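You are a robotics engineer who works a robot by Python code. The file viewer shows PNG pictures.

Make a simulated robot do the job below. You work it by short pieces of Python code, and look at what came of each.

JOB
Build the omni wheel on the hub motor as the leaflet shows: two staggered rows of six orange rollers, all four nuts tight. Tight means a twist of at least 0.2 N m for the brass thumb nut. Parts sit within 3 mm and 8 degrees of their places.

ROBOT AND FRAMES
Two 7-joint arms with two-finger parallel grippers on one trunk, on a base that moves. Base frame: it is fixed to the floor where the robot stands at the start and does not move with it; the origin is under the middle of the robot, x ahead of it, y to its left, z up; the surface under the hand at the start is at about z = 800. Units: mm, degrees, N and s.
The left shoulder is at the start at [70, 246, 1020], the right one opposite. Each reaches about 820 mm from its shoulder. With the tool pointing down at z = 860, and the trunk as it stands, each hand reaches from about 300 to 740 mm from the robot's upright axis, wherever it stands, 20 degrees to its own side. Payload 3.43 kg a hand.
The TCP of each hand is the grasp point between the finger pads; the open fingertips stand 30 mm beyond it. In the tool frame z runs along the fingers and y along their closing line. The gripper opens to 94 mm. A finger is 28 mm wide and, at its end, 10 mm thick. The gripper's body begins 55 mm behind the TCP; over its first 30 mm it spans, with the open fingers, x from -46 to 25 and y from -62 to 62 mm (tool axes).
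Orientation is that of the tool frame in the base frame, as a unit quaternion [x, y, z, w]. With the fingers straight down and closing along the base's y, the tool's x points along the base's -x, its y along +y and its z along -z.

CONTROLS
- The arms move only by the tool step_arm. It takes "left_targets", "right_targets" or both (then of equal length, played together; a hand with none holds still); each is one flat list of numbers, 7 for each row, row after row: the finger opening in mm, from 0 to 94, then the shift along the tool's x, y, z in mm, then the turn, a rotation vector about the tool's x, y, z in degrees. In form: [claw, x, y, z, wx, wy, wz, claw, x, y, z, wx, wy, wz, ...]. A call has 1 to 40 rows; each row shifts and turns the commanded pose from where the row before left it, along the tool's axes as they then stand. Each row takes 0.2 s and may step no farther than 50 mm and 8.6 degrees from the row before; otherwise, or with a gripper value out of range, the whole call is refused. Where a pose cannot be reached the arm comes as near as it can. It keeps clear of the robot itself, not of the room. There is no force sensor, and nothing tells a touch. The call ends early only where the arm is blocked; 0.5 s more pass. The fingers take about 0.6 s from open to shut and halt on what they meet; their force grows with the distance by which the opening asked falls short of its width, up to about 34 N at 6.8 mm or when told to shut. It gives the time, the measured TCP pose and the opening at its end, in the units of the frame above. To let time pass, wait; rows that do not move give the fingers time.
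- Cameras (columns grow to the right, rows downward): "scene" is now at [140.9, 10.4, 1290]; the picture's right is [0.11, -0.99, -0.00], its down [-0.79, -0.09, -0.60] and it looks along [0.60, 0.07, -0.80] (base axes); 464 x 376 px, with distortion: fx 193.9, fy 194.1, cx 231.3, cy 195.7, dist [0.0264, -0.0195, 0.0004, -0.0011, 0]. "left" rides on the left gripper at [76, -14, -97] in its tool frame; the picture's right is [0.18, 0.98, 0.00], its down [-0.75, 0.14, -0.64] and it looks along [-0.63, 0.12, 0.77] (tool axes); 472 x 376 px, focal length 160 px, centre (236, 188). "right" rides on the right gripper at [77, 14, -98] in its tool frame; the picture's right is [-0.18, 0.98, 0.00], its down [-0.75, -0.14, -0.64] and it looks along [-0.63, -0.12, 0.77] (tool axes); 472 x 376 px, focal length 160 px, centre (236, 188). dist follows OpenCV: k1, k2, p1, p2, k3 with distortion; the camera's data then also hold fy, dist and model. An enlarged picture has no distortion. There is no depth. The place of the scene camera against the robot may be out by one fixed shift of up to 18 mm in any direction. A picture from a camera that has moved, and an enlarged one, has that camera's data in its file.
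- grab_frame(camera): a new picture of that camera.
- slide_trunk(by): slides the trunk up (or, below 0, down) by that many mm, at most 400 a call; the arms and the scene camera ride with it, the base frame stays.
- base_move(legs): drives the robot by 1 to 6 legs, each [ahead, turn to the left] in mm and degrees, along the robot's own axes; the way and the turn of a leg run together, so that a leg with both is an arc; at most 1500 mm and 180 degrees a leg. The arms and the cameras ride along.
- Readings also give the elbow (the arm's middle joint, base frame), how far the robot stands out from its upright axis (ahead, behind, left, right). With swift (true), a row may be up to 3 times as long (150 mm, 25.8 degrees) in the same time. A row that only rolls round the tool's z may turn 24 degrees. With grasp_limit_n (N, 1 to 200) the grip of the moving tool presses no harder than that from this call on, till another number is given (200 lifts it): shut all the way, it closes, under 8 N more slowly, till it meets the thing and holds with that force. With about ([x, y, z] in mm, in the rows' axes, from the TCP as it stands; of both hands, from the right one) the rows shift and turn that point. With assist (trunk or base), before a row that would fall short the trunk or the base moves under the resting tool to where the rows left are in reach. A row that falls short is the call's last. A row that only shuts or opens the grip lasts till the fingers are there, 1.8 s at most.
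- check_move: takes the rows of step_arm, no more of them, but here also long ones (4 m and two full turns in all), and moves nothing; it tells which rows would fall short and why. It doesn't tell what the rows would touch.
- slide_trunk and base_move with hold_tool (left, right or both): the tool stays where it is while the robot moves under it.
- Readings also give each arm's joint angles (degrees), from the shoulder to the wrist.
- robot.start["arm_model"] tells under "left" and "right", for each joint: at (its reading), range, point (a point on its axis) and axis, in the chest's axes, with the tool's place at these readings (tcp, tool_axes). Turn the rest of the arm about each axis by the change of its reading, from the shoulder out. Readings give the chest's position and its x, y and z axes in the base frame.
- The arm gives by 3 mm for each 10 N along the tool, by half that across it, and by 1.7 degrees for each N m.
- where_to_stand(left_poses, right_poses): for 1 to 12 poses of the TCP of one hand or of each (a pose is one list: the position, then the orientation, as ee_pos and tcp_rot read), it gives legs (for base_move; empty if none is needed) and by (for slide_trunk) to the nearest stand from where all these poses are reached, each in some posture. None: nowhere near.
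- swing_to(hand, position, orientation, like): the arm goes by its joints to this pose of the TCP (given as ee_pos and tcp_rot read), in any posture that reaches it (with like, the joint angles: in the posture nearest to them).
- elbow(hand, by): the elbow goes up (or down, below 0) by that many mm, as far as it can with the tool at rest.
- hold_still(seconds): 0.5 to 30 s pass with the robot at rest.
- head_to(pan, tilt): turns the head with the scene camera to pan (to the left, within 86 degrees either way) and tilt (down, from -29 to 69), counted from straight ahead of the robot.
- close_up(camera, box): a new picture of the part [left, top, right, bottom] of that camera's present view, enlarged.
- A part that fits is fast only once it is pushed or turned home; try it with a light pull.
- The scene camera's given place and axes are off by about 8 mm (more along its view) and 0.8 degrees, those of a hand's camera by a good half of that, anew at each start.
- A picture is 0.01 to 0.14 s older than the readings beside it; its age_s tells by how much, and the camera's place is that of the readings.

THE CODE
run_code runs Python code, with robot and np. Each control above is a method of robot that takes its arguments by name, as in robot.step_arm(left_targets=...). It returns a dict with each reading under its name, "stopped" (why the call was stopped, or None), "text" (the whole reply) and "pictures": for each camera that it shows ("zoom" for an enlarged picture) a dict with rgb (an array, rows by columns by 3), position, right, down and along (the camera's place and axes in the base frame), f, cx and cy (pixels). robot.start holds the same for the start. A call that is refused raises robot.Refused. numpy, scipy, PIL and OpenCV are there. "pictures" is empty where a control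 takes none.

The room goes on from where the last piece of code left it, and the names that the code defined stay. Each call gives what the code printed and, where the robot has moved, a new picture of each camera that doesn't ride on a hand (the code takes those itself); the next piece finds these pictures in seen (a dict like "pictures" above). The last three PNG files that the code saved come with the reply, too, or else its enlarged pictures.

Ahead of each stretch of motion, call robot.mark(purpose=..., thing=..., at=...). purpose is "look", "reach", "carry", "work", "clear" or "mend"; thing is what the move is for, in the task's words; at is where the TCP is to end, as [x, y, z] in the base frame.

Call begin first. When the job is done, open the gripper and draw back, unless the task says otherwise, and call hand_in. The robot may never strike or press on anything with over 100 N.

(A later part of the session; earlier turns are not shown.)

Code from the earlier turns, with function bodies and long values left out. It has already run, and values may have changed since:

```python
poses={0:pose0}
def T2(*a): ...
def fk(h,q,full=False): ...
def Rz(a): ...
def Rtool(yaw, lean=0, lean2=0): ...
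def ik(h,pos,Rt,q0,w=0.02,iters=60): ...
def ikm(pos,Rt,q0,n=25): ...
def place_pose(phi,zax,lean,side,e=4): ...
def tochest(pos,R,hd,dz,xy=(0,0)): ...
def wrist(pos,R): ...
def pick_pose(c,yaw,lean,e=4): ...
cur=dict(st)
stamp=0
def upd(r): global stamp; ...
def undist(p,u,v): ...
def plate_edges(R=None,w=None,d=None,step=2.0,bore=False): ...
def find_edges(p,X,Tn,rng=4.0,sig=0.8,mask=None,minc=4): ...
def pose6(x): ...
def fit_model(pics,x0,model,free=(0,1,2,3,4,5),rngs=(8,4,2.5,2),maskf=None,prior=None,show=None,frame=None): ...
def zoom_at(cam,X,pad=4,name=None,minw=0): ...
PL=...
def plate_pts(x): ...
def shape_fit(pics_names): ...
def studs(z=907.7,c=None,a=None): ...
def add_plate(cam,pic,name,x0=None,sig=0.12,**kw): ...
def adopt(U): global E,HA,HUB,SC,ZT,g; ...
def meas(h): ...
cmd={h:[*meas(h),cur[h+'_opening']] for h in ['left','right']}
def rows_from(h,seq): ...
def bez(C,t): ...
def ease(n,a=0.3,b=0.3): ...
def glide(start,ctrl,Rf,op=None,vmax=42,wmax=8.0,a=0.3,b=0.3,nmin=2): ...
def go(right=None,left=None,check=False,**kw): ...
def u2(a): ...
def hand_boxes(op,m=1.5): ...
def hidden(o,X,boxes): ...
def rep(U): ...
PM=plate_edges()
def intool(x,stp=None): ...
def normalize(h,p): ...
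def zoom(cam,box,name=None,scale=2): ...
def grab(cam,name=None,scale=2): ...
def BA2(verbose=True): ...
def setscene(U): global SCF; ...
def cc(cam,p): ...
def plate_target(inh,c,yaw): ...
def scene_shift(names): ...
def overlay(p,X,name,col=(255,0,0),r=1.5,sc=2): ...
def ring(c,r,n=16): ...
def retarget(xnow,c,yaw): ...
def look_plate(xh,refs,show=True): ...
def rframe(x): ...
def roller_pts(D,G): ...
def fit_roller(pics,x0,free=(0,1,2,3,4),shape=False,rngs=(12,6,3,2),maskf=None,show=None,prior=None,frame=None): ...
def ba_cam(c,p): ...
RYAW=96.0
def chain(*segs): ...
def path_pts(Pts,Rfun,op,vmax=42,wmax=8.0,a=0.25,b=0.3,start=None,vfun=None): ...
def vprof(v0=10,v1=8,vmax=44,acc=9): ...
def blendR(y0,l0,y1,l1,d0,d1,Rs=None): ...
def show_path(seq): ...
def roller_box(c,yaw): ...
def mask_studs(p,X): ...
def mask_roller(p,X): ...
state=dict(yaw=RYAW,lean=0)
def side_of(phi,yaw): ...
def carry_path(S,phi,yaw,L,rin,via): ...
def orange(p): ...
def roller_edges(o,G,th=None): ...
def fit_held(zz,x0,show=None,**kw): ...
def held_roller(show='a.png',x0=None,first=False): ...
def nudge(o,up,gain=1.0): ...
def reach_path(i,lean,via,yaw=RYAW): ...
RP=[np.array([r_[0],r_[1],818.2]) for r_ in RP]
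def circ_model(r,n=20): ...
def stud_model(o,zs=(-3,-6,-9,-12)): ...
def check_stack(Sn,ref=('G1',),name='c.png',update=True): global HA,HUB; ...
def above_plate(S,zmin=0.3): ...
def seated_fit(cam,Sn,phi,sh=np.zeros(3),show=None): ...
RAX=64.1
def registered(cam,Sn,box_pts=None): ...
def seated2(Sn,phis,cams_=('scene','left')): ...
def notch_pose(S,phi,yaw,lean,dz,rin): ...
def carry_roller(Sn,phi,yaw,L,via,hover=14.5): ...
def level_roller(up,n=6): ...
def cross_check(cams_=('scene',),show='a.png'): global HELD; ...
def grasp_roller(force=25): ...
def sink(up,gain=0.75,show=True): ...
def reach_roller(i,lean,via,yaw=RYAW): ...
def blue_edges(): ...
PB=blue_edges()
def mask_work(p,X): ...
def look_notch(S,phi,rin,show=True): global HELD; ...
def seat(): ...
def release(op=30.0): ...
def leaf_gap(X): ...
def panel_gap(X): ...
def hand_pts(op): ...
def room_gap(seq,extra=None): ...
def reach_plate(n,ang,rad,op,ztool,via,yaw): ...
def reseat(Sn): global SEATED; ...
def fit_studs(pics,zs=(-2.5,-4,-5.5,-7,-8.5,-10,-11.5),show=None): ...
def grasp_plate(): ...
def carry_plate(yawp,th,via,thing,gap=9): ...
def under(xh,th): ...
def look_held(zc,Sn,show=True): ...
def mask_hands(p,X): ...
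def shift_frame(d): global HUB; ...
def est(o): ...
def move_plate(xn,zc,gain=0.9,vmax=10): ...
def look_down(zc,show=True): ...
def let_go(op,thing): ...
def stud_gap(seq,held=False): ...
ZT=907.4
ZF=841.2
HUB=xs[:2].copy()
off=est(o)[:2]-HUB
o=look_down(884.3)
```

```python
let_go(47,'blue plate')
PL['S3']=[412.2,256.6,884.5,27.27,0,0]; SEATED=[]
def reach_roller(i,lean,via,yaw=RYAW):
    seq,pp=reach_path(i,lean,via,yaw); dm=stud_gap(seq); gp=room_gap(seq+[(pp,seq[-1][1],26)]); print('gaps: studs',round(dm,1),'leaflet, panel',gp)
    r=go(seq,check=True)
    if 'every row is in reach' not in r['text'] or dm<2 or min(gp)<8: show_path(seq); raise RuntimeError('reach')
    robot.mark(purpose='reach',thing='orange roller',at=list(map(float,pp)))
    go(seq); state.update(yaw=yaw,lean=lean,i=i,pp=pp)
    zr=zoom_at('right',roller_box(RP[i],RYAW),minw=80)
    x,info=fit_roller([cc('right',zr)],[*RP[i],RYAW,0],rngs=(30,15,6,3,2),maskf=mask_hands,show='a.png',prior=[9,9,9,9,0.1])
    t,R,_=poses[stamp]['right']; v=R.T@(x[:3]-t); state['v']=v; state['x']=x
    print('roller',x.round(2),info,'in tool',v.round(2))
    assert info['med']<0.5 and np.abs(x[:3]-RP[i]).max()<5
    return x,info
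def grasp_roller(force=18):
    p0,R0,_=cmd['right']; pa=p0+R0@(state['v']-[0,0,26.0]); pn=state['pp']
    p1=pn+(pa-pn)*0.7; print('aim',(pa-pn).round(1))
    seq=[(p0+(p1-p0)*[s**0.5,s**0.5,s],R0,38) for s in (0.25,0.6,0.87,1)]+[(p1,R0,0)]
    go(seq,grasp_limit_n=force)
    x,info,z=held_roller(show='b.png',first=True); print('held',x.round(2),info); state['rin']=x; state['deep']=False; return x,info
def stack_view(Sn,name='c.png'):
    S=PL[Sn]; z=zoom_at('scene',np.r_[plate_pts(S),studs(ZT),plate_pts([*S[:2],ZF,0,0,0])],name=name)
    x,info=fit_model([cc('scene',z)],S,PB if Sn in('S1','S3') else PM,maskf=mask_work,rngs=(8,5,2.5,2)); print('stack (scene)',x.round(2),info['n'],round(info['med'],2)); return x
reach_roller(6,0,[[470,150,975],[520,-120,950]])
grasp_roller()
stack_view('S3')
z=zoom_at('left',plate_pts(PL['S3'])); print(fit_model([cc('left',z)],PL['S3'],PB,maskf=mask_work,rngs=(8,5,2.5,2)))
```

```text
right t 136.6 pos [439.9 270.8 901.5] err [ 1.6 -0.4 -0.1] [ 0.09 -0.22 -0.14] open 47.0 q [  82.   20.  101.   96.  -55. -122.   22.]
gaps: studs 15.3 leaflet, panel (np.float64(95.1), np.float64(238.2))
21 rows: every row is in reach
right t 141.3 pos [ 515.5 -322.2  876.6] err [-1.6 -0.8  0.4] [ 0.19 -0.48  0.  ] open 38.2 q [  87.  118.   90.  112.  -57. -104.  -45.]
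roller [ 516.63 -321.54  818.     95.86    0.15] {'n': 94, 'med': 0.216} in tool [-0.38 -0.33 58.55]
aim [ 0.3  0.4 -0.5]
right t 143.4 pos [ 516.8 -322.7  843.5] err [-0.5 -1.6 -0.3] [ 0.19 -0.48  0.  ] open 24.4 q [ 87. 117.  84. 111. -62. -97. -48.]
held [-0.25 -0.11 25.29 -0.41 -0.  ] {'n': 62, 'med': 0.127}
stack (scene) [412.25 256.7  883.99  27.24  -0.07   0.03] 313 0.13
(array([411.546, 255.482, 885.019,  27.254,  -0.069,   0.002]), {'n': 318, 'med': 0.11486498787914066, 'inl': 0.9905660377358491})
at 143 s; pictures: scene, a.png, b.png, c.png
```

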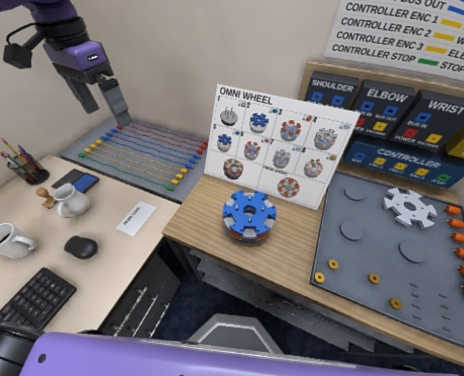

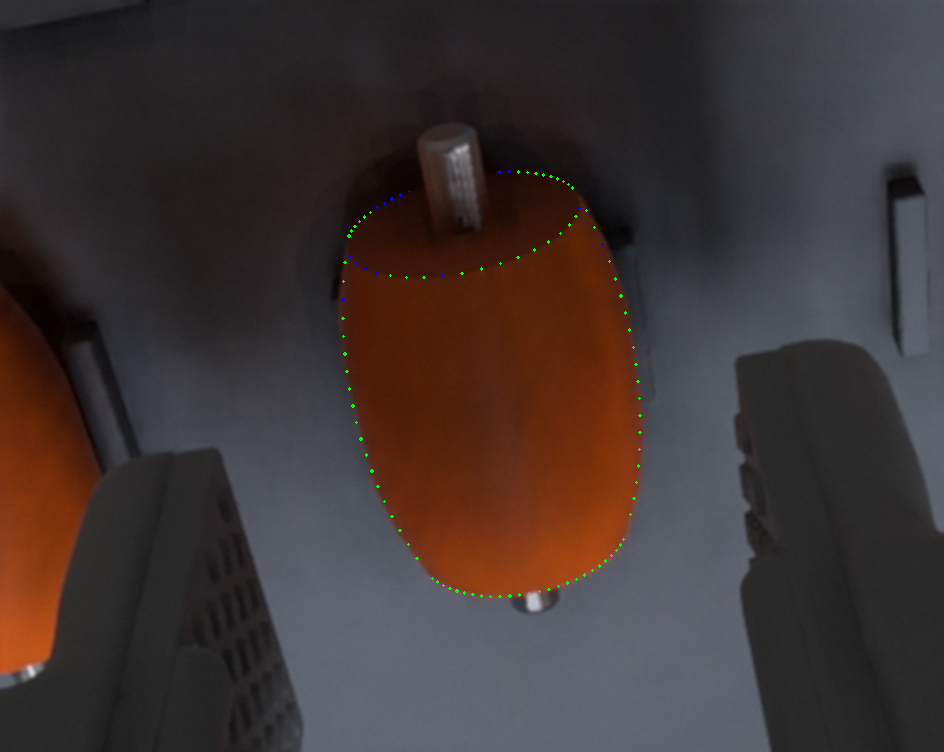

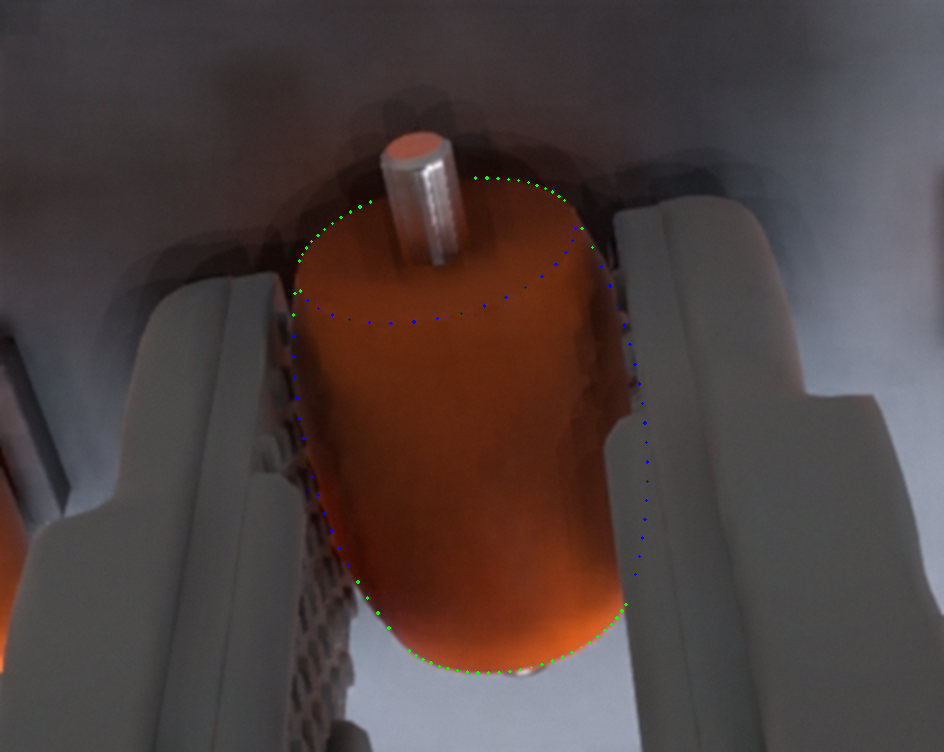

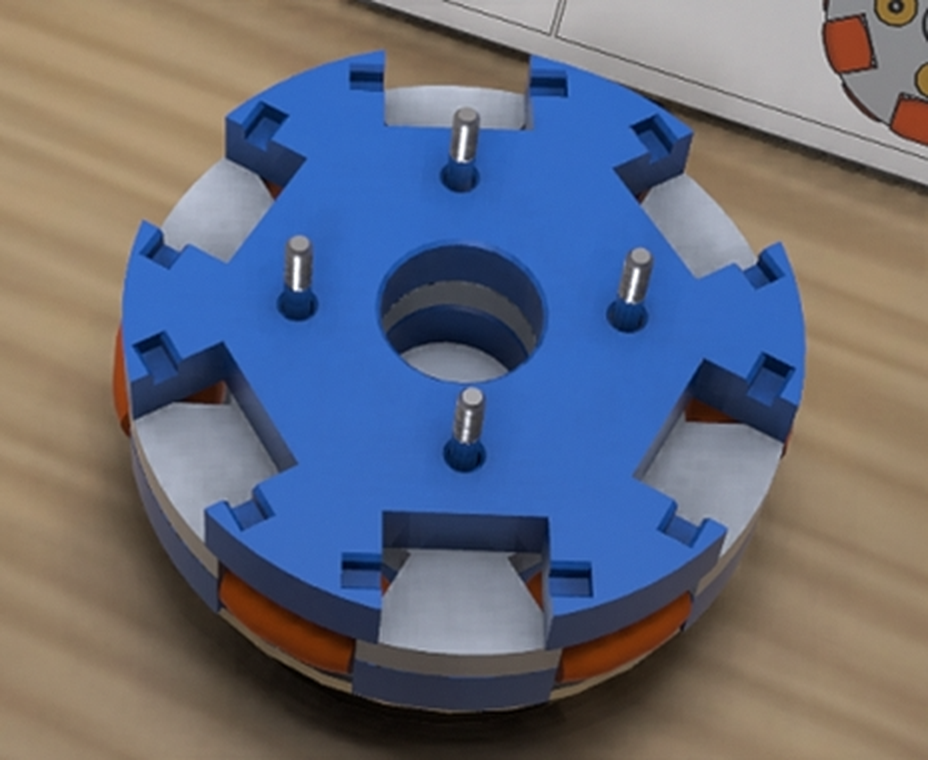

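```python
PL['S3']=[412.0,256.6,884.6,27.25,0,0]; HUB=np.array([412.0,256.8]); HA=27.15
def carry_roller(Sn,phi,yaw,L,via,hover=14.0):
    S=PL[Sn]; rin=state['rin']; lean=L*side_of(phi,yaw); ph,Rh=notch_pose(S,phi,yaw,lean,hover,rin); p0=cmd['right'][0]
    pts=[p0+[0,0,15],p0+[0,0,60]]+via(ph)+[ph+[0,0,12],ph]
    f0=blendR(state['yaw'],state['lean'],yaw,lean,25,45); f=lambda s,L_:f0(s,L_)@Rz(-0.7*rin[3]*s)
    seq=path_pts(pts,f,0,vfun=vprof(v0=9,v1=3,acc=8))
    dm=99; low=99
    for (pa,Ra,_),(pb,Rb,_) in zip(seq[:-1],seq[1:]):
        for f_ in np.linspace(0,1,6):
            p_=pa+(pb-pa)*f_; Q=np.array([p_+Ra@[a,b,z] for a,b,z in [(x_,y_,z_) for x_ in(-14,0,14) for y_ in(-22,0,22) for z_ in(30,15)]+[(x_,0,39) for x_ in(-16,0,16)]+[(-24,0,28),(24,0,28)]])
            for s in studs(ZT): dm=min(dm,np.hypot(np.maximum(np.linalg.norm(Q[:,:2]-s[:2],axis=1)-3,0),np.maximum(Q[:,2]-ZT,0)).min())
            if np.linalg.norm((p_-ph)[:2])>8:
                near=np.linalg.norm(Q[:,:2]-HUB,axis=1)<82
                if near.any(): low=min(low,Q[near,2].min()-S[2]-10)
    gp=room_gap(seq); print('gaps: studs',round(dm,1),'over the rollers',round(low,1),'leaflet, panel',gp)
    r=go(seq,check=True)
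    if 'every row is in reach' not in r['text'] or dm<2 or min(gp)<8 or low<4: show_path(seq); raise RuntimeError('reach')
    robot.mark(purpose='carry',thing='orange roller',at=list(map(float,ph-[0,0,hover])))
    go(seq); state.update(yaw=yaw,lean=lean,phi=phi,S=Sn)
    state['o']=look_notch(S,phi,rin); return state['o']
def seat():
    o=state['o']
    if not(o['ok'] and o['steady']): print('HOLD'); return False
    v=o['v']
    if abs(v[1])>1.2 or abs(v[0]-RAX)>1.6:
        o=sink(11.5,gain=0.7,show=False); v=o['v']
        if abs(v[1])>1.5 or abs(v[0]-RAX)>1.8 or not o['ok']: print('HOLD 2'); return False
    th=np.radians(abs(state['lean'])); fh=12*np.sin(th)-(30-state['rin'][2])*np.cos(th); state['upmin']=max(-0.5,0.8-fh)
    o=sink(state['upmin'],gain=0.7); v=o['v']
    good=o['ok'] and o['steady'] and abs(v[1])<1.3 and abs(v[0]-64)<1.3 and v[2]<max(state['upmin'],0)+1.3
    print('good' if good else 'CHECK'); return good
o=carry_roller('S3',327.25,57.25,26,lambda ph:[[510,-80,965],ph+[4,-25,50]])
ok=seat()
```

```text
gaps: studs 8.7 over the rollers 14.8 leaflet, panel (np.float64(64.3), np.float64(165.3))
19 rows: every row is in reach
right t 147.8 pos [474.5 214.9 921.3] err [-0.5 -0.9 -0.1] [ 0.33 -0.22 -0.19] open 24.3 q [  77.   38.  108.   96.  -40. -109.   61.]
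roller in tool [-0.27 -0.12 25.18 -0.12  0.27] {'n': 73, 'med': 0.164} | plate [410.93 256.52 884.08  27.37  -0.09   0.21] 239 0.16
roller in notch: radial 64.38 along -0.50 up 14.63 | yaw -0.28 pitch 0.28
right t 148.8 pos [475.7 215.2 908.8] err [ 0.7 -0.9  2.2] [ 0.33 -0.22 -0.19] open 24.3 q [  75.   38.  109.   96.  -42. -109.   60.]
roller in tool [-0.29 -0.12 25.18 -0.17  0.22] {'n': 60, 'med': 0.161} | plate [411.87 256.88 885.52  27.32  -0.07   0.17] 236 0.18
roller in notch: radial 65.52 along -0.05 up 0.81 | yaw -0.26 pitch 0.30
CHECK
at 149 s; pictures: scene, a.png, b.png
```

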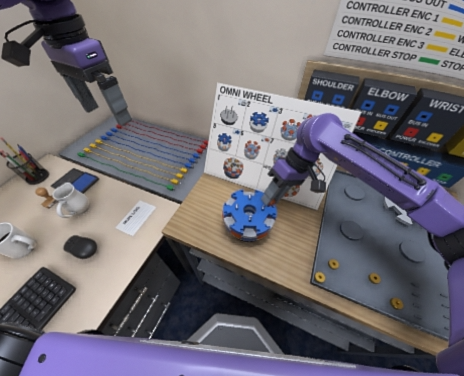

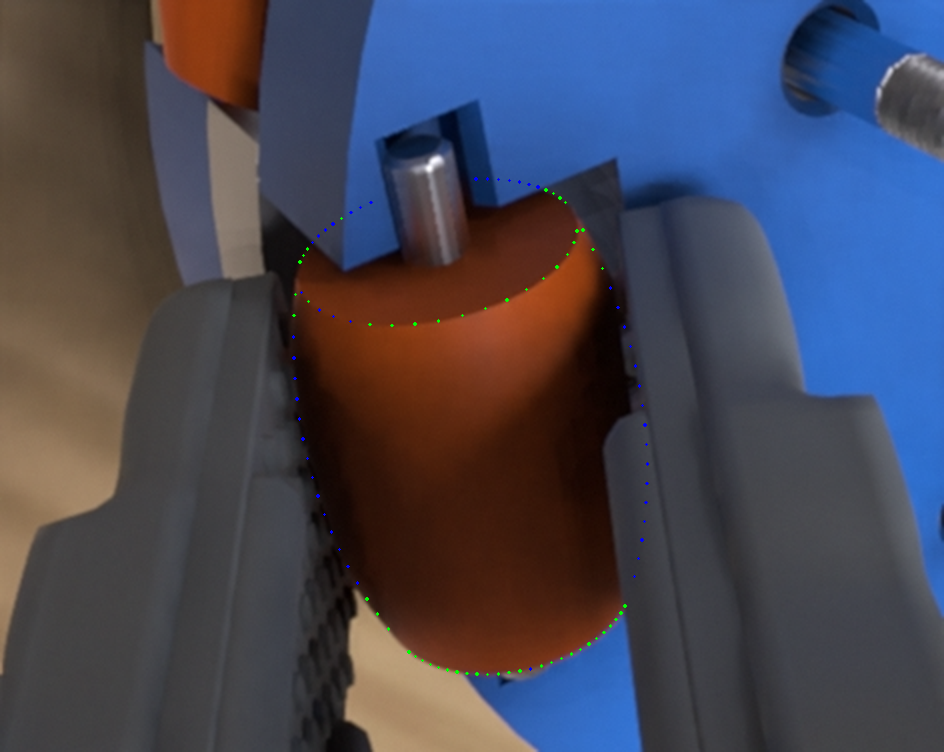

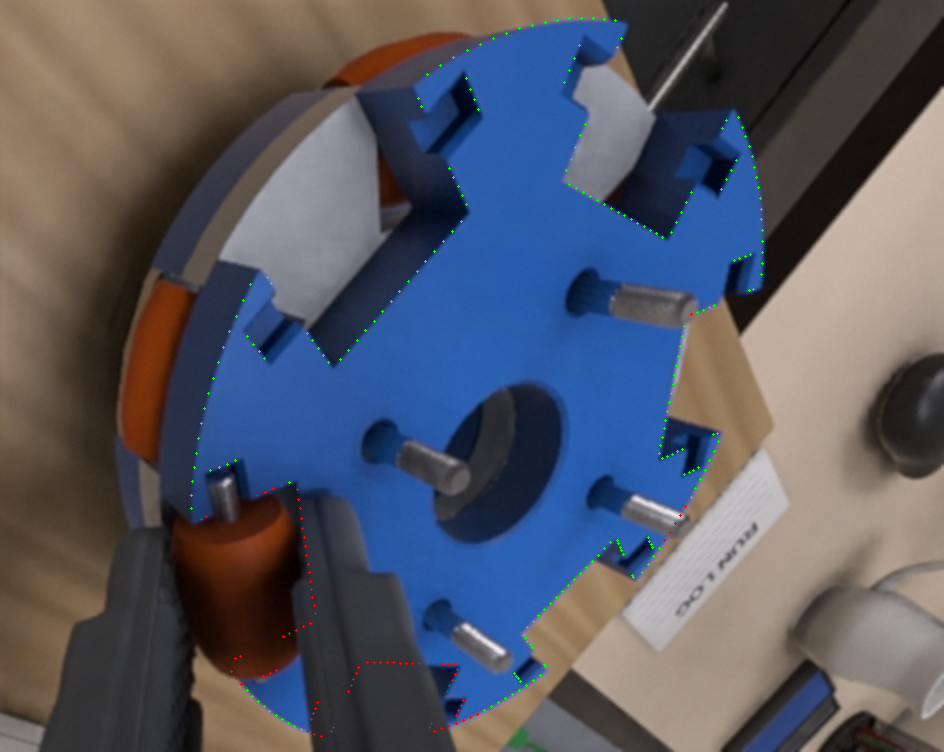

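```python
import inspect
o=sink(-0.3,gain=0.7); print(o['v'],o['ok'],o['steady'])
```

```text
right t 149.5 pos [475.3 215.7 906.3] err [ 1.1 -1.   0.8] [ 0.33 -0.22 -0.19] open 24.3 q [  75.   37.  109.   96.  -43. -109.   60.]
roller in tool [-0.3  -0.13 25.17 -0.16  0.16] {'n': 56, 'med': 0.175} | plate [411.85 257.21 884.52  27.29  -0.07   0.24] 233 0.16
roller in notch: radial 64.63 along 0.20 up -0.64 | yaw -0.24 pitch 0.38
[64.63   0.202 -0.643] True True
at 149 s; pictures: scene, a.png, b.png
```

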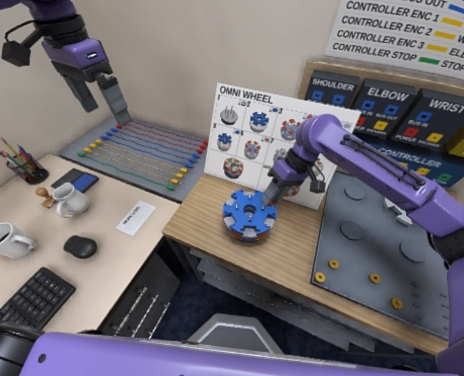

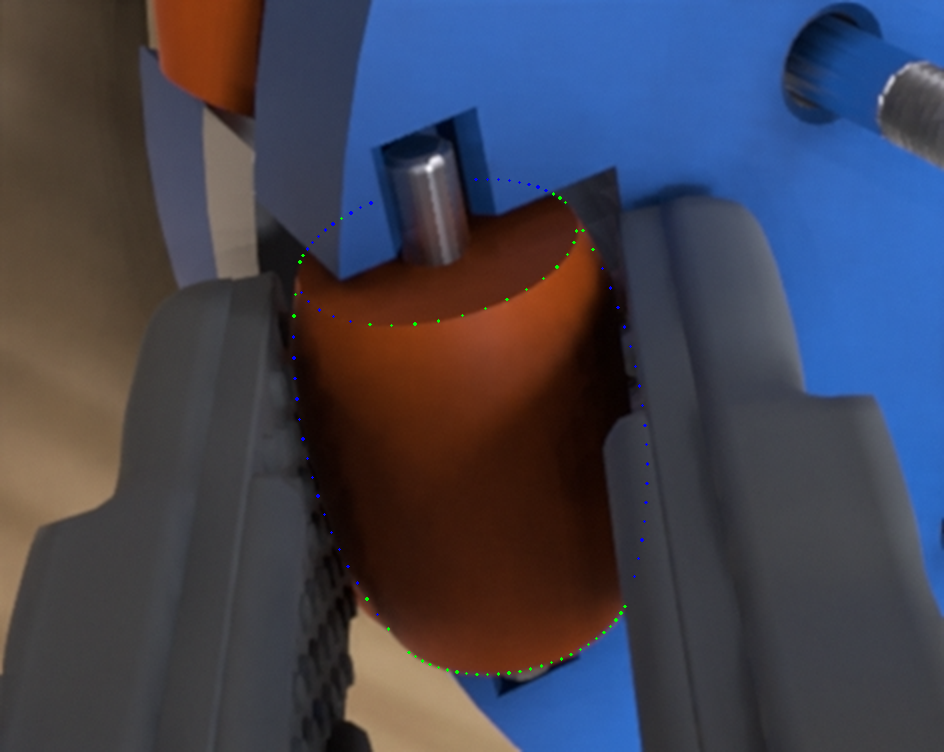

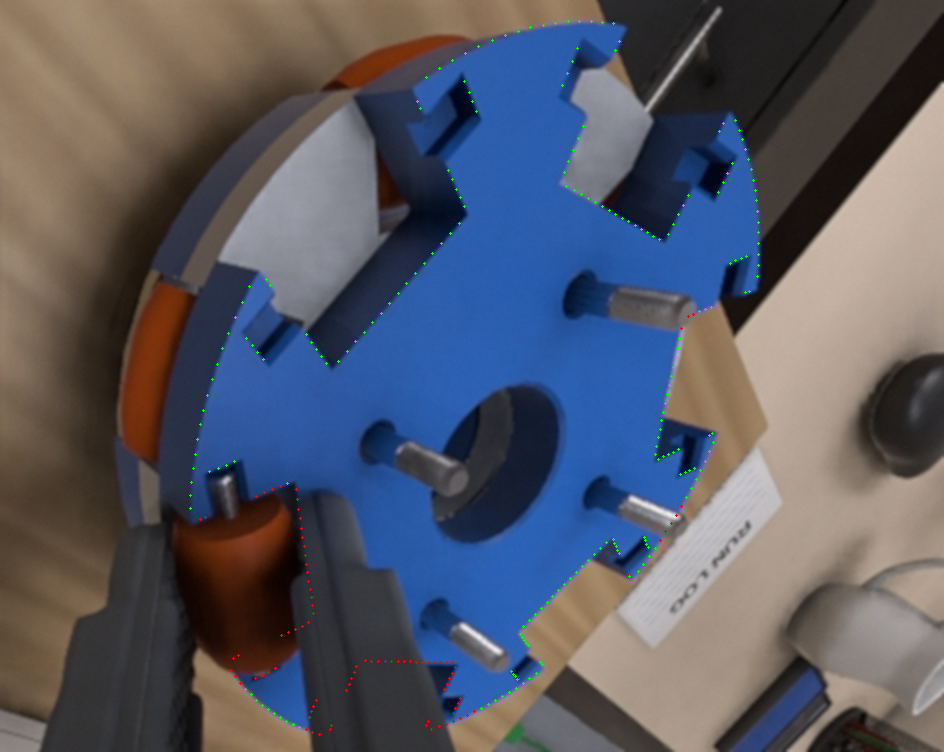

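```python
release()
reach_roller(7,0,[[500,120,975],[560,-130,950]])
seated2('S3',[327.25])
```

```text
right t 150.2 pos [475.1 216.  906.3] err [ 0.4 -0.3 -0. ] [-0.05 -0.45 -0.04] open 30.0 q [  75.   37.  108.   96.  -43. -109.   60.]
gaps: studs 8.5 leaflet, panel (np.float64(60.9), np.float64(156.9))
19 rows: every row is in reach
right t 154.5 pos [ 567.8 -315.5  875.8] err [-0.  -0.4 -0.4] [ 0.09 -0.24 -0.32] open 38.2 q [  76.  107.   98.  101.  -56. -101.  -46.]
roller [ 568.12 -316.31  817.86   95.8     0.23] {'n': 103, 'med': 0.181} in tool [ 1.23  0.25 57.9 ]
phi 327 radial 64.02 along 0.24 up -3.06 yaw -0.2 pitch 0.0 {'n': 110, 'med': 0.17}
at 155 s; pictures: scene, a.png
```

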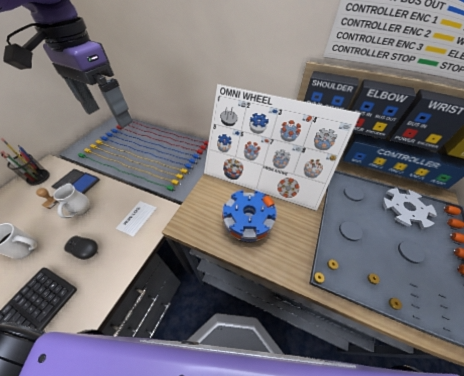

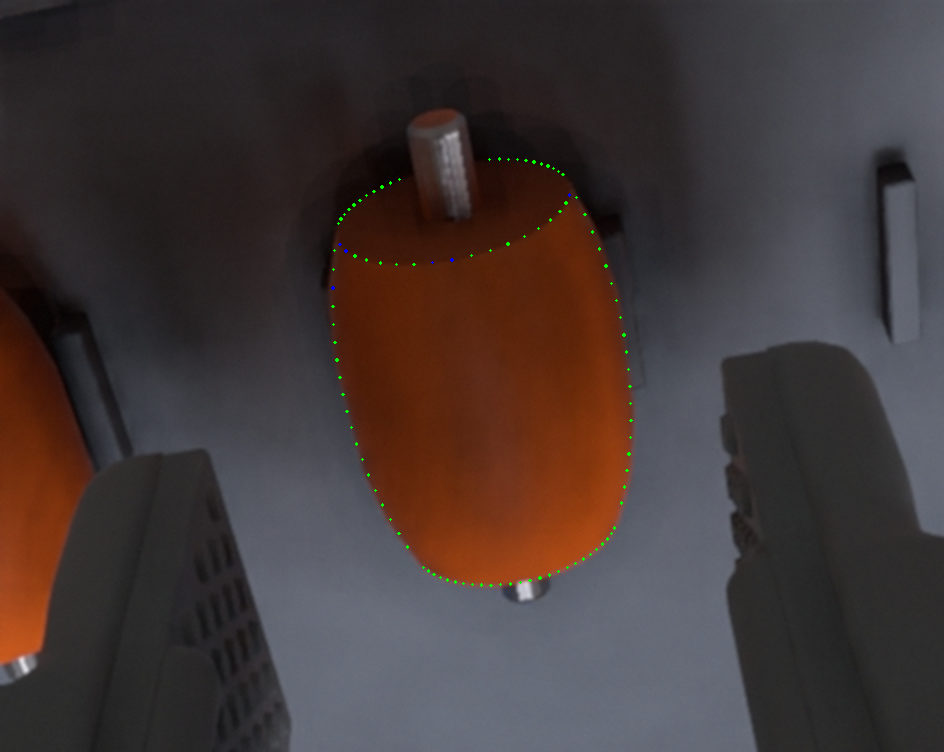

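```python
S=PL['S3']; q0=np.array([75,37,108,96,-43,-109,60.])
for phi,yaw in [(27.25,117.25),(87.25,177.25),(147.25,57.25),(207.25,117.25),(267.25,177.25)]:
    for L in (20,24,28,32,36,40):
        lean=L*side_of(phi,yaw); p,R=notch_pose(S,phi,yaw,lean,0,[0,0,27,0,0])
        q,e=ikm(p,R,q0+[0,0,0,0,0,0,57-yaw]); print(phi,L,np.round(q),round(e,1),np.round(room_gap([(p,R,30),(p+[0,0,14],R,30)]),0))
```

```text
27.25 20 [ 156.   -6.   35.   22.   56. -120.  -11.] 645.8 [ 63. 164.]
27.25 24 [ 151.   -9.   28.    7.   68. -130.   -2.] 646.6 [ 58. 150.]
27.25 28 [ 149.  -10.   34.    8.   64. -131.   -0.] 657.8 [ 52. 136.]
27.25 32 [ 147.  -10.   40.    7.   61. -133.    2.] 667.8 [ 46. 123.]
27.25 36 [ 144.  -11.   47.    7.   57. -134.    6.] 677.7 [ 33. 110.]
27.25 40 [ 152.   -5.   36.   21.   62. -123.   -2.] 673.5 [16. 98.]
87.25 20 [ 158.  -13.   20.    8.   63. -130.  -70.] 647.2 [ 98. 231.]
87.25 24 [ 159.  -13.   18.    8.   64. -131.  -70.] 652.6 [ 96. 229.]
87.25 28 [ 160.  -13.   16.    8.   64. -131.  -71.] 657.0 [ 93. 228.]
87.25 32 [ 164.  -11.   26.   22.   52. -122.  -78.] 664.1 [ 90. 226.]
87.25 36 [ 164.  -11.   25.   22.   52. -123.  -78.] 669.6 [ 87. 225.]
87.25 40 [ 165.  -11.   23.   22.   52. -123.  -79.] 674.5 [ 84. 224.]
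147.25 20 [ 170.  -11.   15.   22.   57. -118.   33.] 595.8 [175. 359.]
147.25 24 [ 162.  -14.   28.    2.   57. -130.   51.] 576.4 [176. 364.]
147.25 28 [ 161.  -14.   17.    2.   62. -131.   49.] 590.8 [178. 369.]
147.25 32 [ 170.  -12.   11.   23.   58. -117.   35.] 603.8 [180. 374.]
147.25 36 [ 163.  -15.   26.    6.   50. -131.   44.] 594.5 [181. 374.]
147.25 40 [ 162.  -16.   25.    6.   49. -131.   43.] 596.7 [183. 375.]
207.25 20 [ 169.   -9.   24.   17.   60. -118.  -19.] 519.5 [183. 381.]
207.25 24 [ 170.   -7.   24.   22.   56. -115.  -24.] 523.6 [185. 382.]
207.25 28 [ 170.   -8.   27.   21.   52. -115.  -26.] 518.3 [186. 382.]
207.25 32 [ 170.   -9.   33.   20.   44. -116.  -27.] 510.2 [188. 383.]
207.25 36 [ 161.  -18.   59.    2.   33. -132.  -12.] 511.2 [190. 384.]
207.25 40 [ 165.  -11.   54.   17.   30. -122.  -20.] 516.7 [192. 385.]
267.25 20 [ 149.  -12.   42.    2.   60. -132.  -60.] 556.3 [128. 265.]
267.25 24 [ 152.   -7.   44.    6.   57. -128.  -66.] 541.3 [126. 266.]
267.25 28 [ 153.   -7.   46.    6.   55. -126.  -67.] 524.6 [124. 267.]
267.25 32 [ 154.   -4.   60.   18.   39. -118.  -70.] 527.7 [121. 268.]
267.25 36 [ 154.   -6.   65.   17.   35. -119.  -72.] 522.5 [119. 269.]
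267.25 40 [ 150.  -14.   68.    2.   37. -131.  -66.] 524.3 [116. 270.]
at 155 s; pictures: none, as the robot has not moved
```

```python
def tochest(p,R):
    C=np.array(cur['chest axes']).T; return C.T@(p-np.array(cur['chest position'])),C.T@R
S=PL['S3']; q0=np.array([75,37,108,96,-43,-109,60.])
for phi,yaw in [(27.25,117.25),(87.25,177.25),(147.25,57.25),(207.25,117.25),(267.25,177.25)]:
    for L in (20,24,28,32,36,40):
        lean=L*side_of(phi,yaw); p,R=notch_pose(S,phi,yaw,lean,0,[0,0,27,0,0])
        q,e=ikm(*tochest(p,R),q0+[0,0,0,0,0,0,57-yaw]); print(phi,L,np.round(q),round(e,1),np.round(room_gap([(p,R,30),(p+[0,0,14],R,30)]),0))
```

```text
27.25 20 [ 101.    8.   75.   65.  -20. -116.   -0.] 0.0 [ 63. 164.]
27.25 24 [ 100.    5.   73.   59.  -14. -120.   -1.] 0.0 [ 58. 150.]
27.25 28 [ 100.    2.   70.   53.   -6. -125.   -1.] 0.0 [ 52. 136.]
27.25 32 [  99.   -2.   67.   47.    2. -131.   -0.] 0.0 [ 46. 123.]
27.25 36 [  99.   -6.   59.   39.   15. -137.   -1.] 0.0 [ 33. 110.]
27.25 40 [  98.  -13.   47.   28.   35. -149.    2.] 0.0 [16. 98.]
87.25 20 [ 103.   -7.   74.   65.  -25. -124.  -41.] 0.0 [ 98. 231.]
87.25 24 [ 103.  -11.   72.   60.  -20. -130.  -40.] 0.0 [ 96. 229.]
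87.25 28 [ 104.  -15.   67.   54.  -13. -134.  -41.] 0.0 [ 93. 228.]
87.25 32 [ 103.  -20.   64.   47.   -7. -141.  -38.] 0.0 [ 90. 226.]
87.25 36 [  97.  -23.   69.   39.   -1. -158.  -26.] 0.0 [ 87. 225.]
87.25 40 [  97.  -23.   69.   39.    4. -164.  -20.] 9.8 [ 84. 224.]
147.25 20 [ 108.    1.   77.   98.  -46. -114.   99.] 0.0 [175. 359.]
147.25 24 [ 108.   -2.   76.   97.  -45. -117.  101.] 0.0 [176. 364.]
147.25 28 [ 109.   -5.   75.   96.  -44. -121.  104.] 0.0 [178. 369.]
147.25 32 [ 110.   -8.   74.   94.  -42. -124.  107.] 0.0 [180. 374.]
147.25 36 [ 110.  -10.   73.   93.  -40. -127.  109.] 0.0 [181. 374.]
147.25 40 [ 111.  -13.   71.   91.  -39. -130.  112.] 0.0 [183. 375.]
207.25 20 [106.  26.  80. 130. -71. -99.  42.] 0.0 [183. 381.]
207.25 24 [ 106.   25.   79.  132.  -75. -100.   46.] 0.0 [185. 382.]
207.25 28 [ 106.   24.   78.  134.  -78. -102.   50.] 0.0 [186. 382.]
207.25 32 [ 106.   23.   77.  136.  -82. -104.   55.] 0.0 [188. 383.]
207.25 36 [ 107.   22.   75.  137.  -85. -106.   59.] 0.0 [190. 384.]
207.25 40 [ 106.   20.   74.  139.  -88. -109.   64.] 0.0 [192. 385.]
267.25 20 [103.  51.  79. 129. -68. -76. -53.] 0.0 [128. 265.]
267.25 24 [103.  54.  78. 132. -72. -71. -55.] 0.0 [126. 266.]
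267.25 28 [102.  57.  77. 134. -76. -66. -57.] 0.0 [124. 267.]
267.25 32 [101.  60.  76. 136. -80. -61. -59.] 0.0 [121. 268.]
267.25 36 [100.  63.  75. 137. -84. -56. -61.] 0.0 [119. 269.]
267.25 40 [ 99.  66.  74. 139. -88. -50. -63.] 0.0 [116. 270.]
at 155 s; pictures: none, as the robot has not moved
```

```python
def grasp_roller(force=18,depth=26.0):
    p0,R0,_=cmd['right']; pa=p0+R0@(state['v']-[0,0,depth]); pn=state['pp']+[0,0,depth-26]
    p1=pn+(pa-pn)*0.7; print('aim',(pa-pn).round(1))
    seq=[(p0+(p1-p0)*[s**0.5,s**0.5,s],R0,38) for s in (0.25,0.6,0.87,1)]+[(p1,R0,0)]
    go(seq,grasp_limit_n=force)
    x,info,z=held_roller(show='b.png',first=True); print('held',x.round(2),info); state['rin']=x; state['deep']=False; return x,info
x,info=grasp_roller(depth=27.0)
```

```text
aim [-0.1 -1.2  0.1]
right t 156.7 pos [ 565.3 -316.   844.1] err [-2.4 -0.  -1.2] [ 0.02 -0.32 -0.25] open 24.0 q [ 76. 107.  94. 101. -60. -94. -49.]
held [-0.32 -0.1  26.89 -0.22  0.  ] {'n': 61, 'med': 0.102}
at 157 s; pictures: scene, b.png
```

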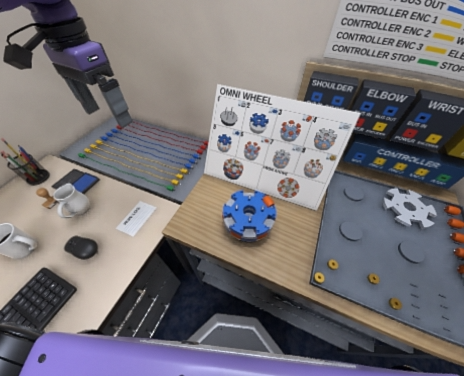

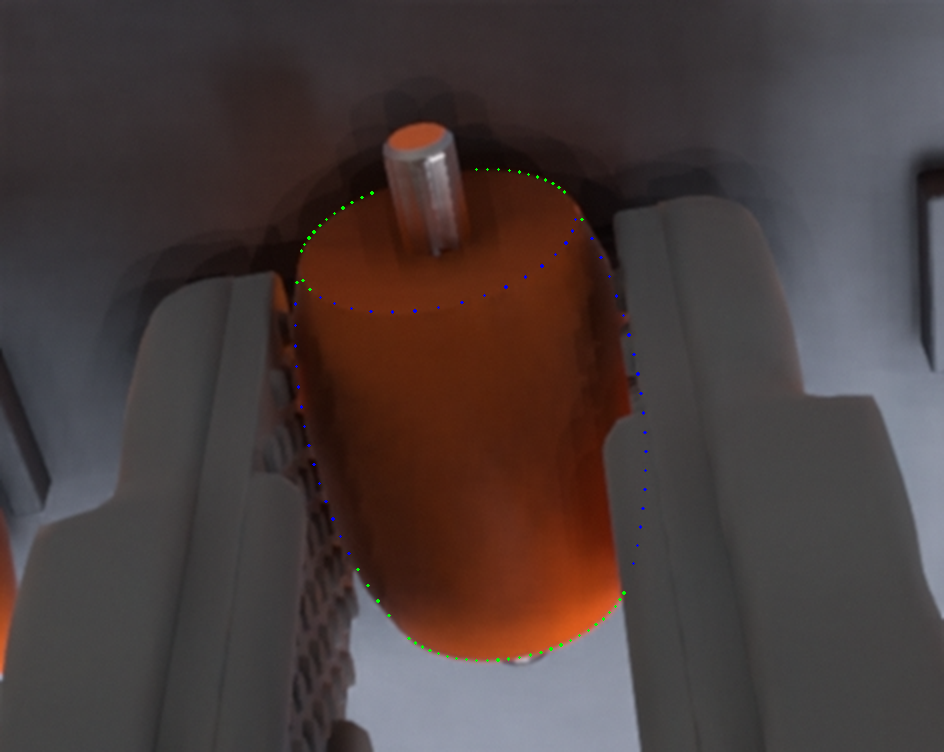

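```python
o=carry_roller('S3',27.25,117.25,33,lambda ph:[[520,-80,975],ph+[6,-30,55]])
```

```text
gaps: studs 4.8 over the rollers 12.0 leaflet, panel (np.float64(50.4), np.float64(118.2))
21 rows: every row is in reach
right t 161.5 pos [484.1 291.9 922.6] err [ 2.  -0.4  1.4] [ 0.27 -0.34 -0.3 ] open 24.0 q [  96.   -0.   78.   45.    0. -141.   10.]
roller in tool [-0.44 -0.11 26.75 -0.17  0.38] {'n': 69, 'med': 0.172} | plate [411.69 256.67 884.67  27.34  -0.     0.2 ] 200 0.2
roller in notch: radial 66.24 along -1.38 up 14.75 | yaw -0.11 pitch -0.36
at 161 s; pictures: scene, a.png, b.png
```

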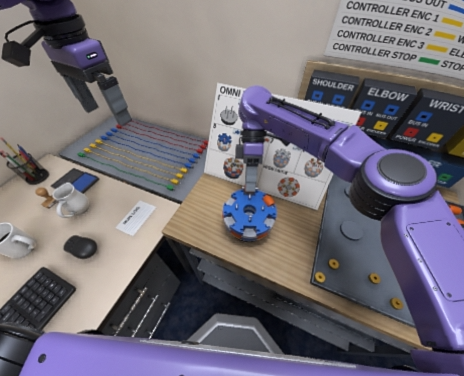

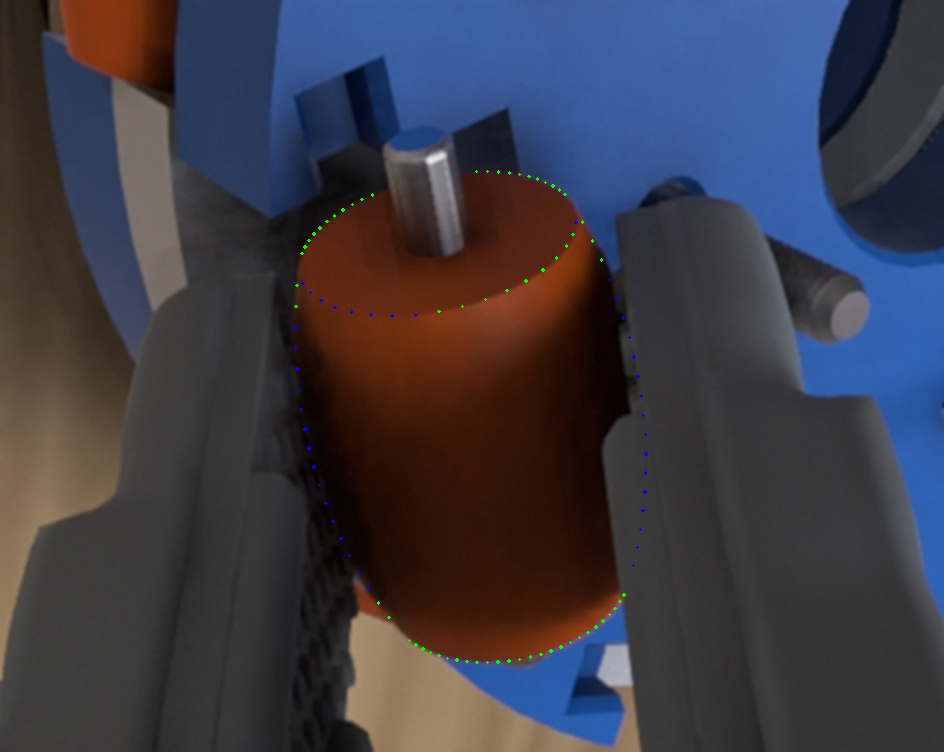

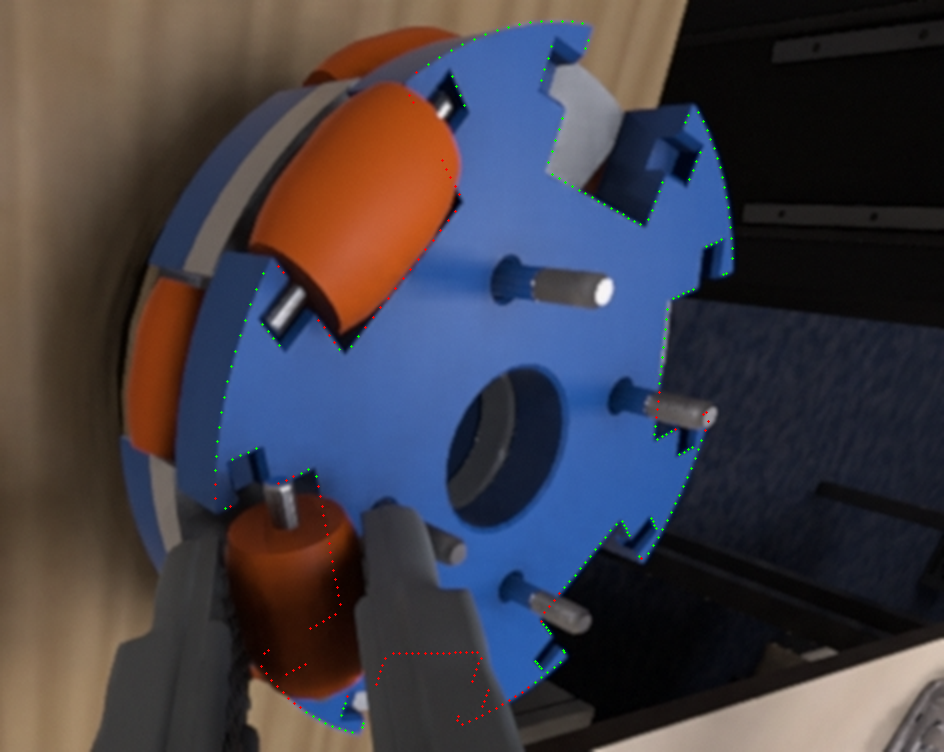

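```python
ok=seat()
```

```text
right t 162.4 pos [482.1 291.6 918.1] err [ 1.8 -0.9  0.1] [ 0.27 -0.34 -0.3 ] open 24.0 q [  96.   -0.   78.   46.   -1. -140.    9.]
roller in tool [-0.43 -0.1  26.75 -0.15  0.36] {'n': 70, 'med': 0.153} | plate [411.69 256.09 884.84  27.31  -0.01   0.21] 200 0.21
roller in notch: radial 64.60 along -0.45 up 11.06 | yaw -0.15 pitch -0.33
right t 163.7 pos [480.  291.  906.7] err [ 0.2 -1.6  0.3] [ 0.27 -0.34 -0.3 ] open 24.0 q [  94.   -0.   78.   46.   -3. -138.    8.]
roller in tool [-0.43 -0.08 26.75 -0.12  0.27] {'n': 57, 'med': 0.179} | plate [411.28 256.22 884.84  27.35   0.02   0.17] 203 0.2
roller in notch: radial 64.07 along 0.71 up -0.08 | yaw -0.27 pitch -0.27
good
at 164 s; pictures: scene, a.png, b.png
```

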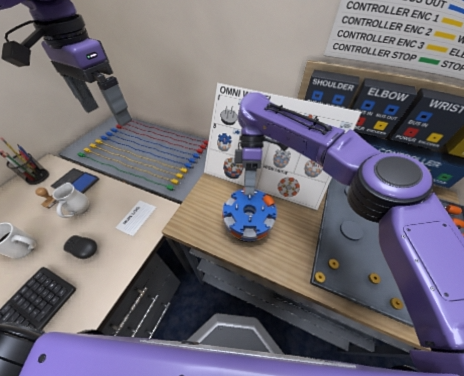

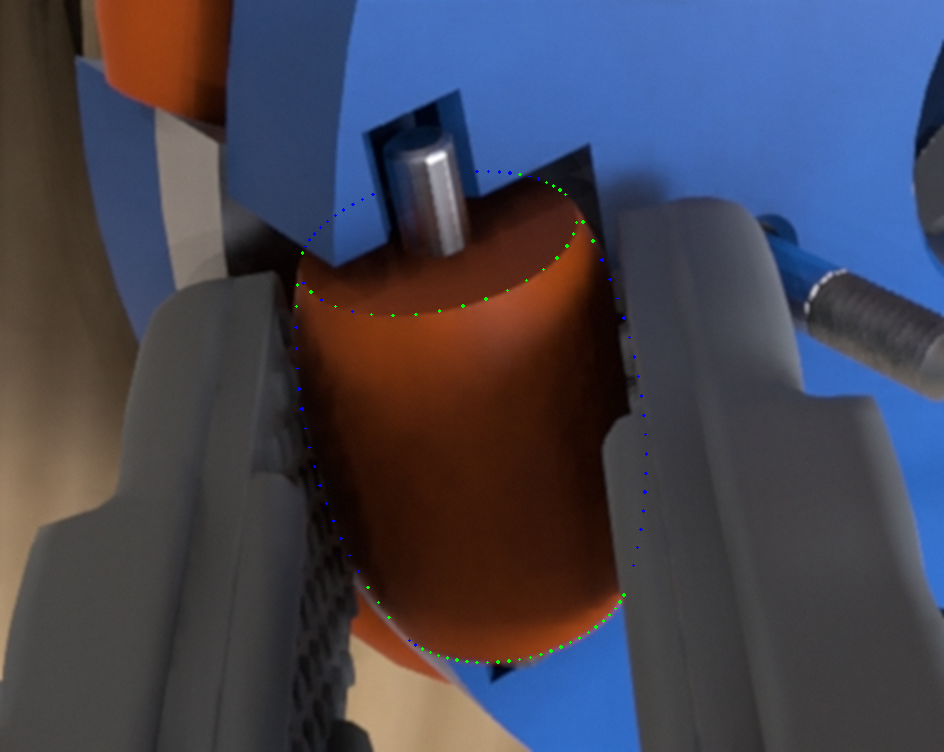

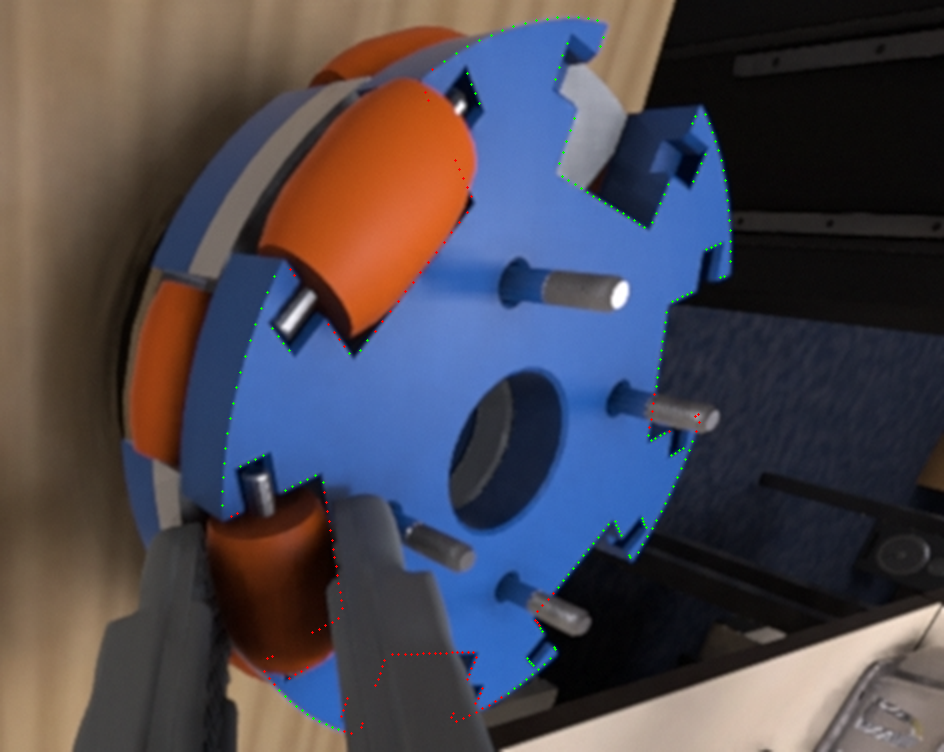

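```python
release(30.5)
reach_roller(8,0,[[520,150,985],[600,-130,950]])
seated2('S3',[27.25]); stack_view('S3')
```

```text
right t 164.9 pos [482.  294.8 907.2] err [1.1 1.6 0.8] [ 0.27 -0.34 -0.3 ] open 30.8 q [  94.   -1.   77.   45.   -2. -139.    8.]
gaps: studs 4.8 leaflet, panel (np.float64(46.5), np.float64(108.9))
22 rows: every row is in reach
right t 169.8 pos [ 616.9 -312.8  875. ] err [-2.8 -2.4 -1.2] [-0.06 -0.41 -0.25] open 37.8 q [ 107.   98.   72.   90.  -58. -108.  -45.]
roller [ 619.   -311.28  818.23   95.91    0.21] {'n': 98, 'med': 0.239} in tool [-0.58 -1.36 57.25]
phi 27 radial 63.70 along 0.94 up -3.06 yaw -0.5 pitch 0.3 {'n': 91, 'med': 0.171}
stack (scene) [411.65 256.21 881.84  26.76  -0.14   0.01] 273 0.11
at 170 s; pictures: scene, a.png, c.png
```

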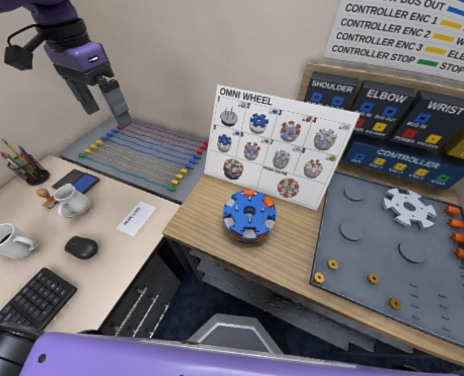

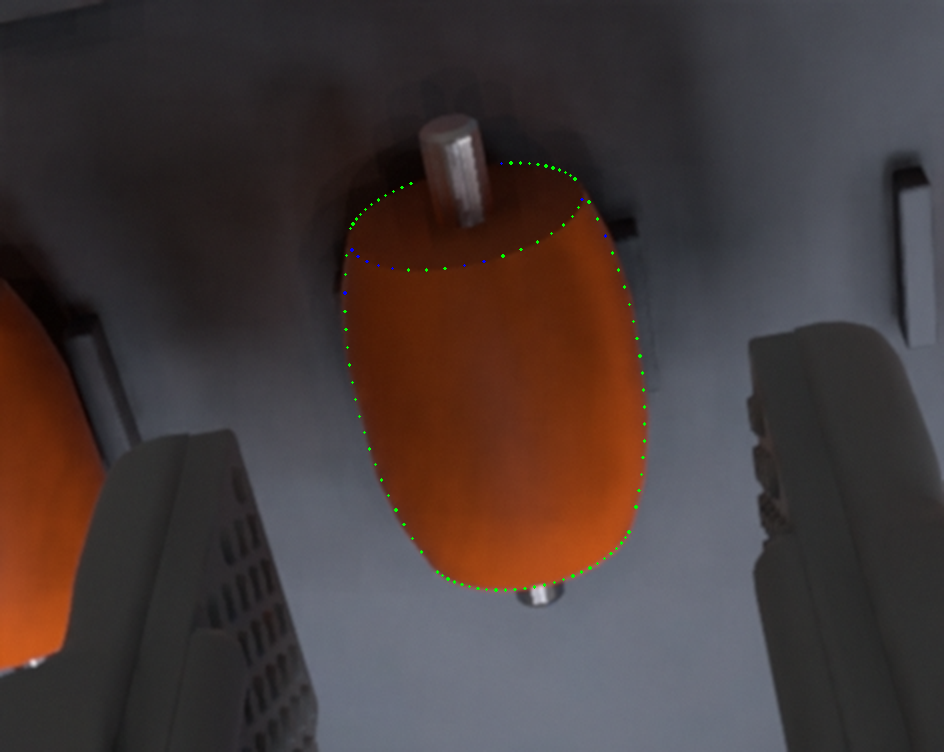

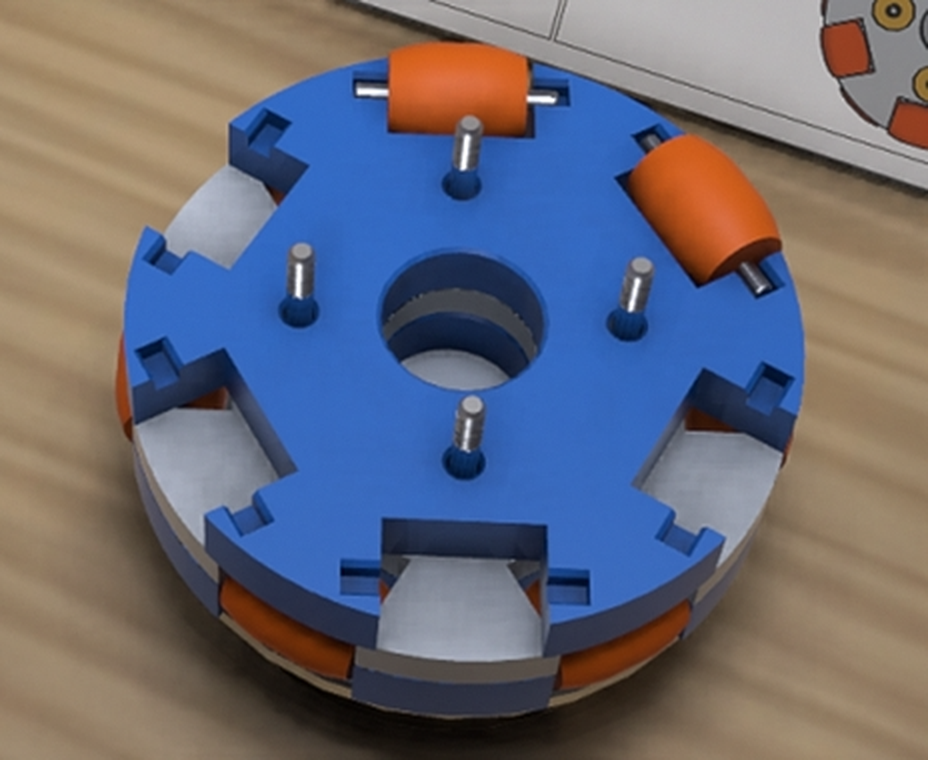

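```python
x,info=grasp_roller()
assert abs(x[0])<2.5 and 23<x[2]<28.5 and abs(x[4])<3 and info['med']<0.4
o=carry_roller('S3',87.25,177.25,23,lambda ph:[[540,-80,975],[445,250,995],ph+[4,-6,55]])
```

```text
aim [1.3 0.7 0.8]
right t 172.1 pos [ 618.8 -311.2  843.6] err [-1.8 -1.3 -1.1] [-0.14 -0.33 -0.25] open 24.0 q [ 106.   97.   68.   88.  -61. -100.  -48.]
held [-0.08 -0.09 25.38 -0.7   0.  ] {'n': 62, 'med': 0.115}
gaps: studs 8.3 over the rollers 32.8 leaflet, panel (np.float64(102.9), np.float64(153.1))
23 rows: every row is in reach
right t 177.2 pos [416.1 329.3 921.5] err [ 0.5 -1.1 -0.5] [-0.2  -0.17 -0.35] open 23.7 q [ 100.   -8.   79.   61.  -22. -136.  -33.]
roller in tool [-0.65 -0.05 26.29 -1.64  0.29] {'n': 72, 'med': 0.263} | plate [410.45 254.77 884.91  26.77   0.01   0.27] 186 0.24
roller in notch: radial 64.27 along -2.03 up 12.87 | yaw 1.29 pitch -0.33
at 177 s; pictures: scene, a.png, b.png
```

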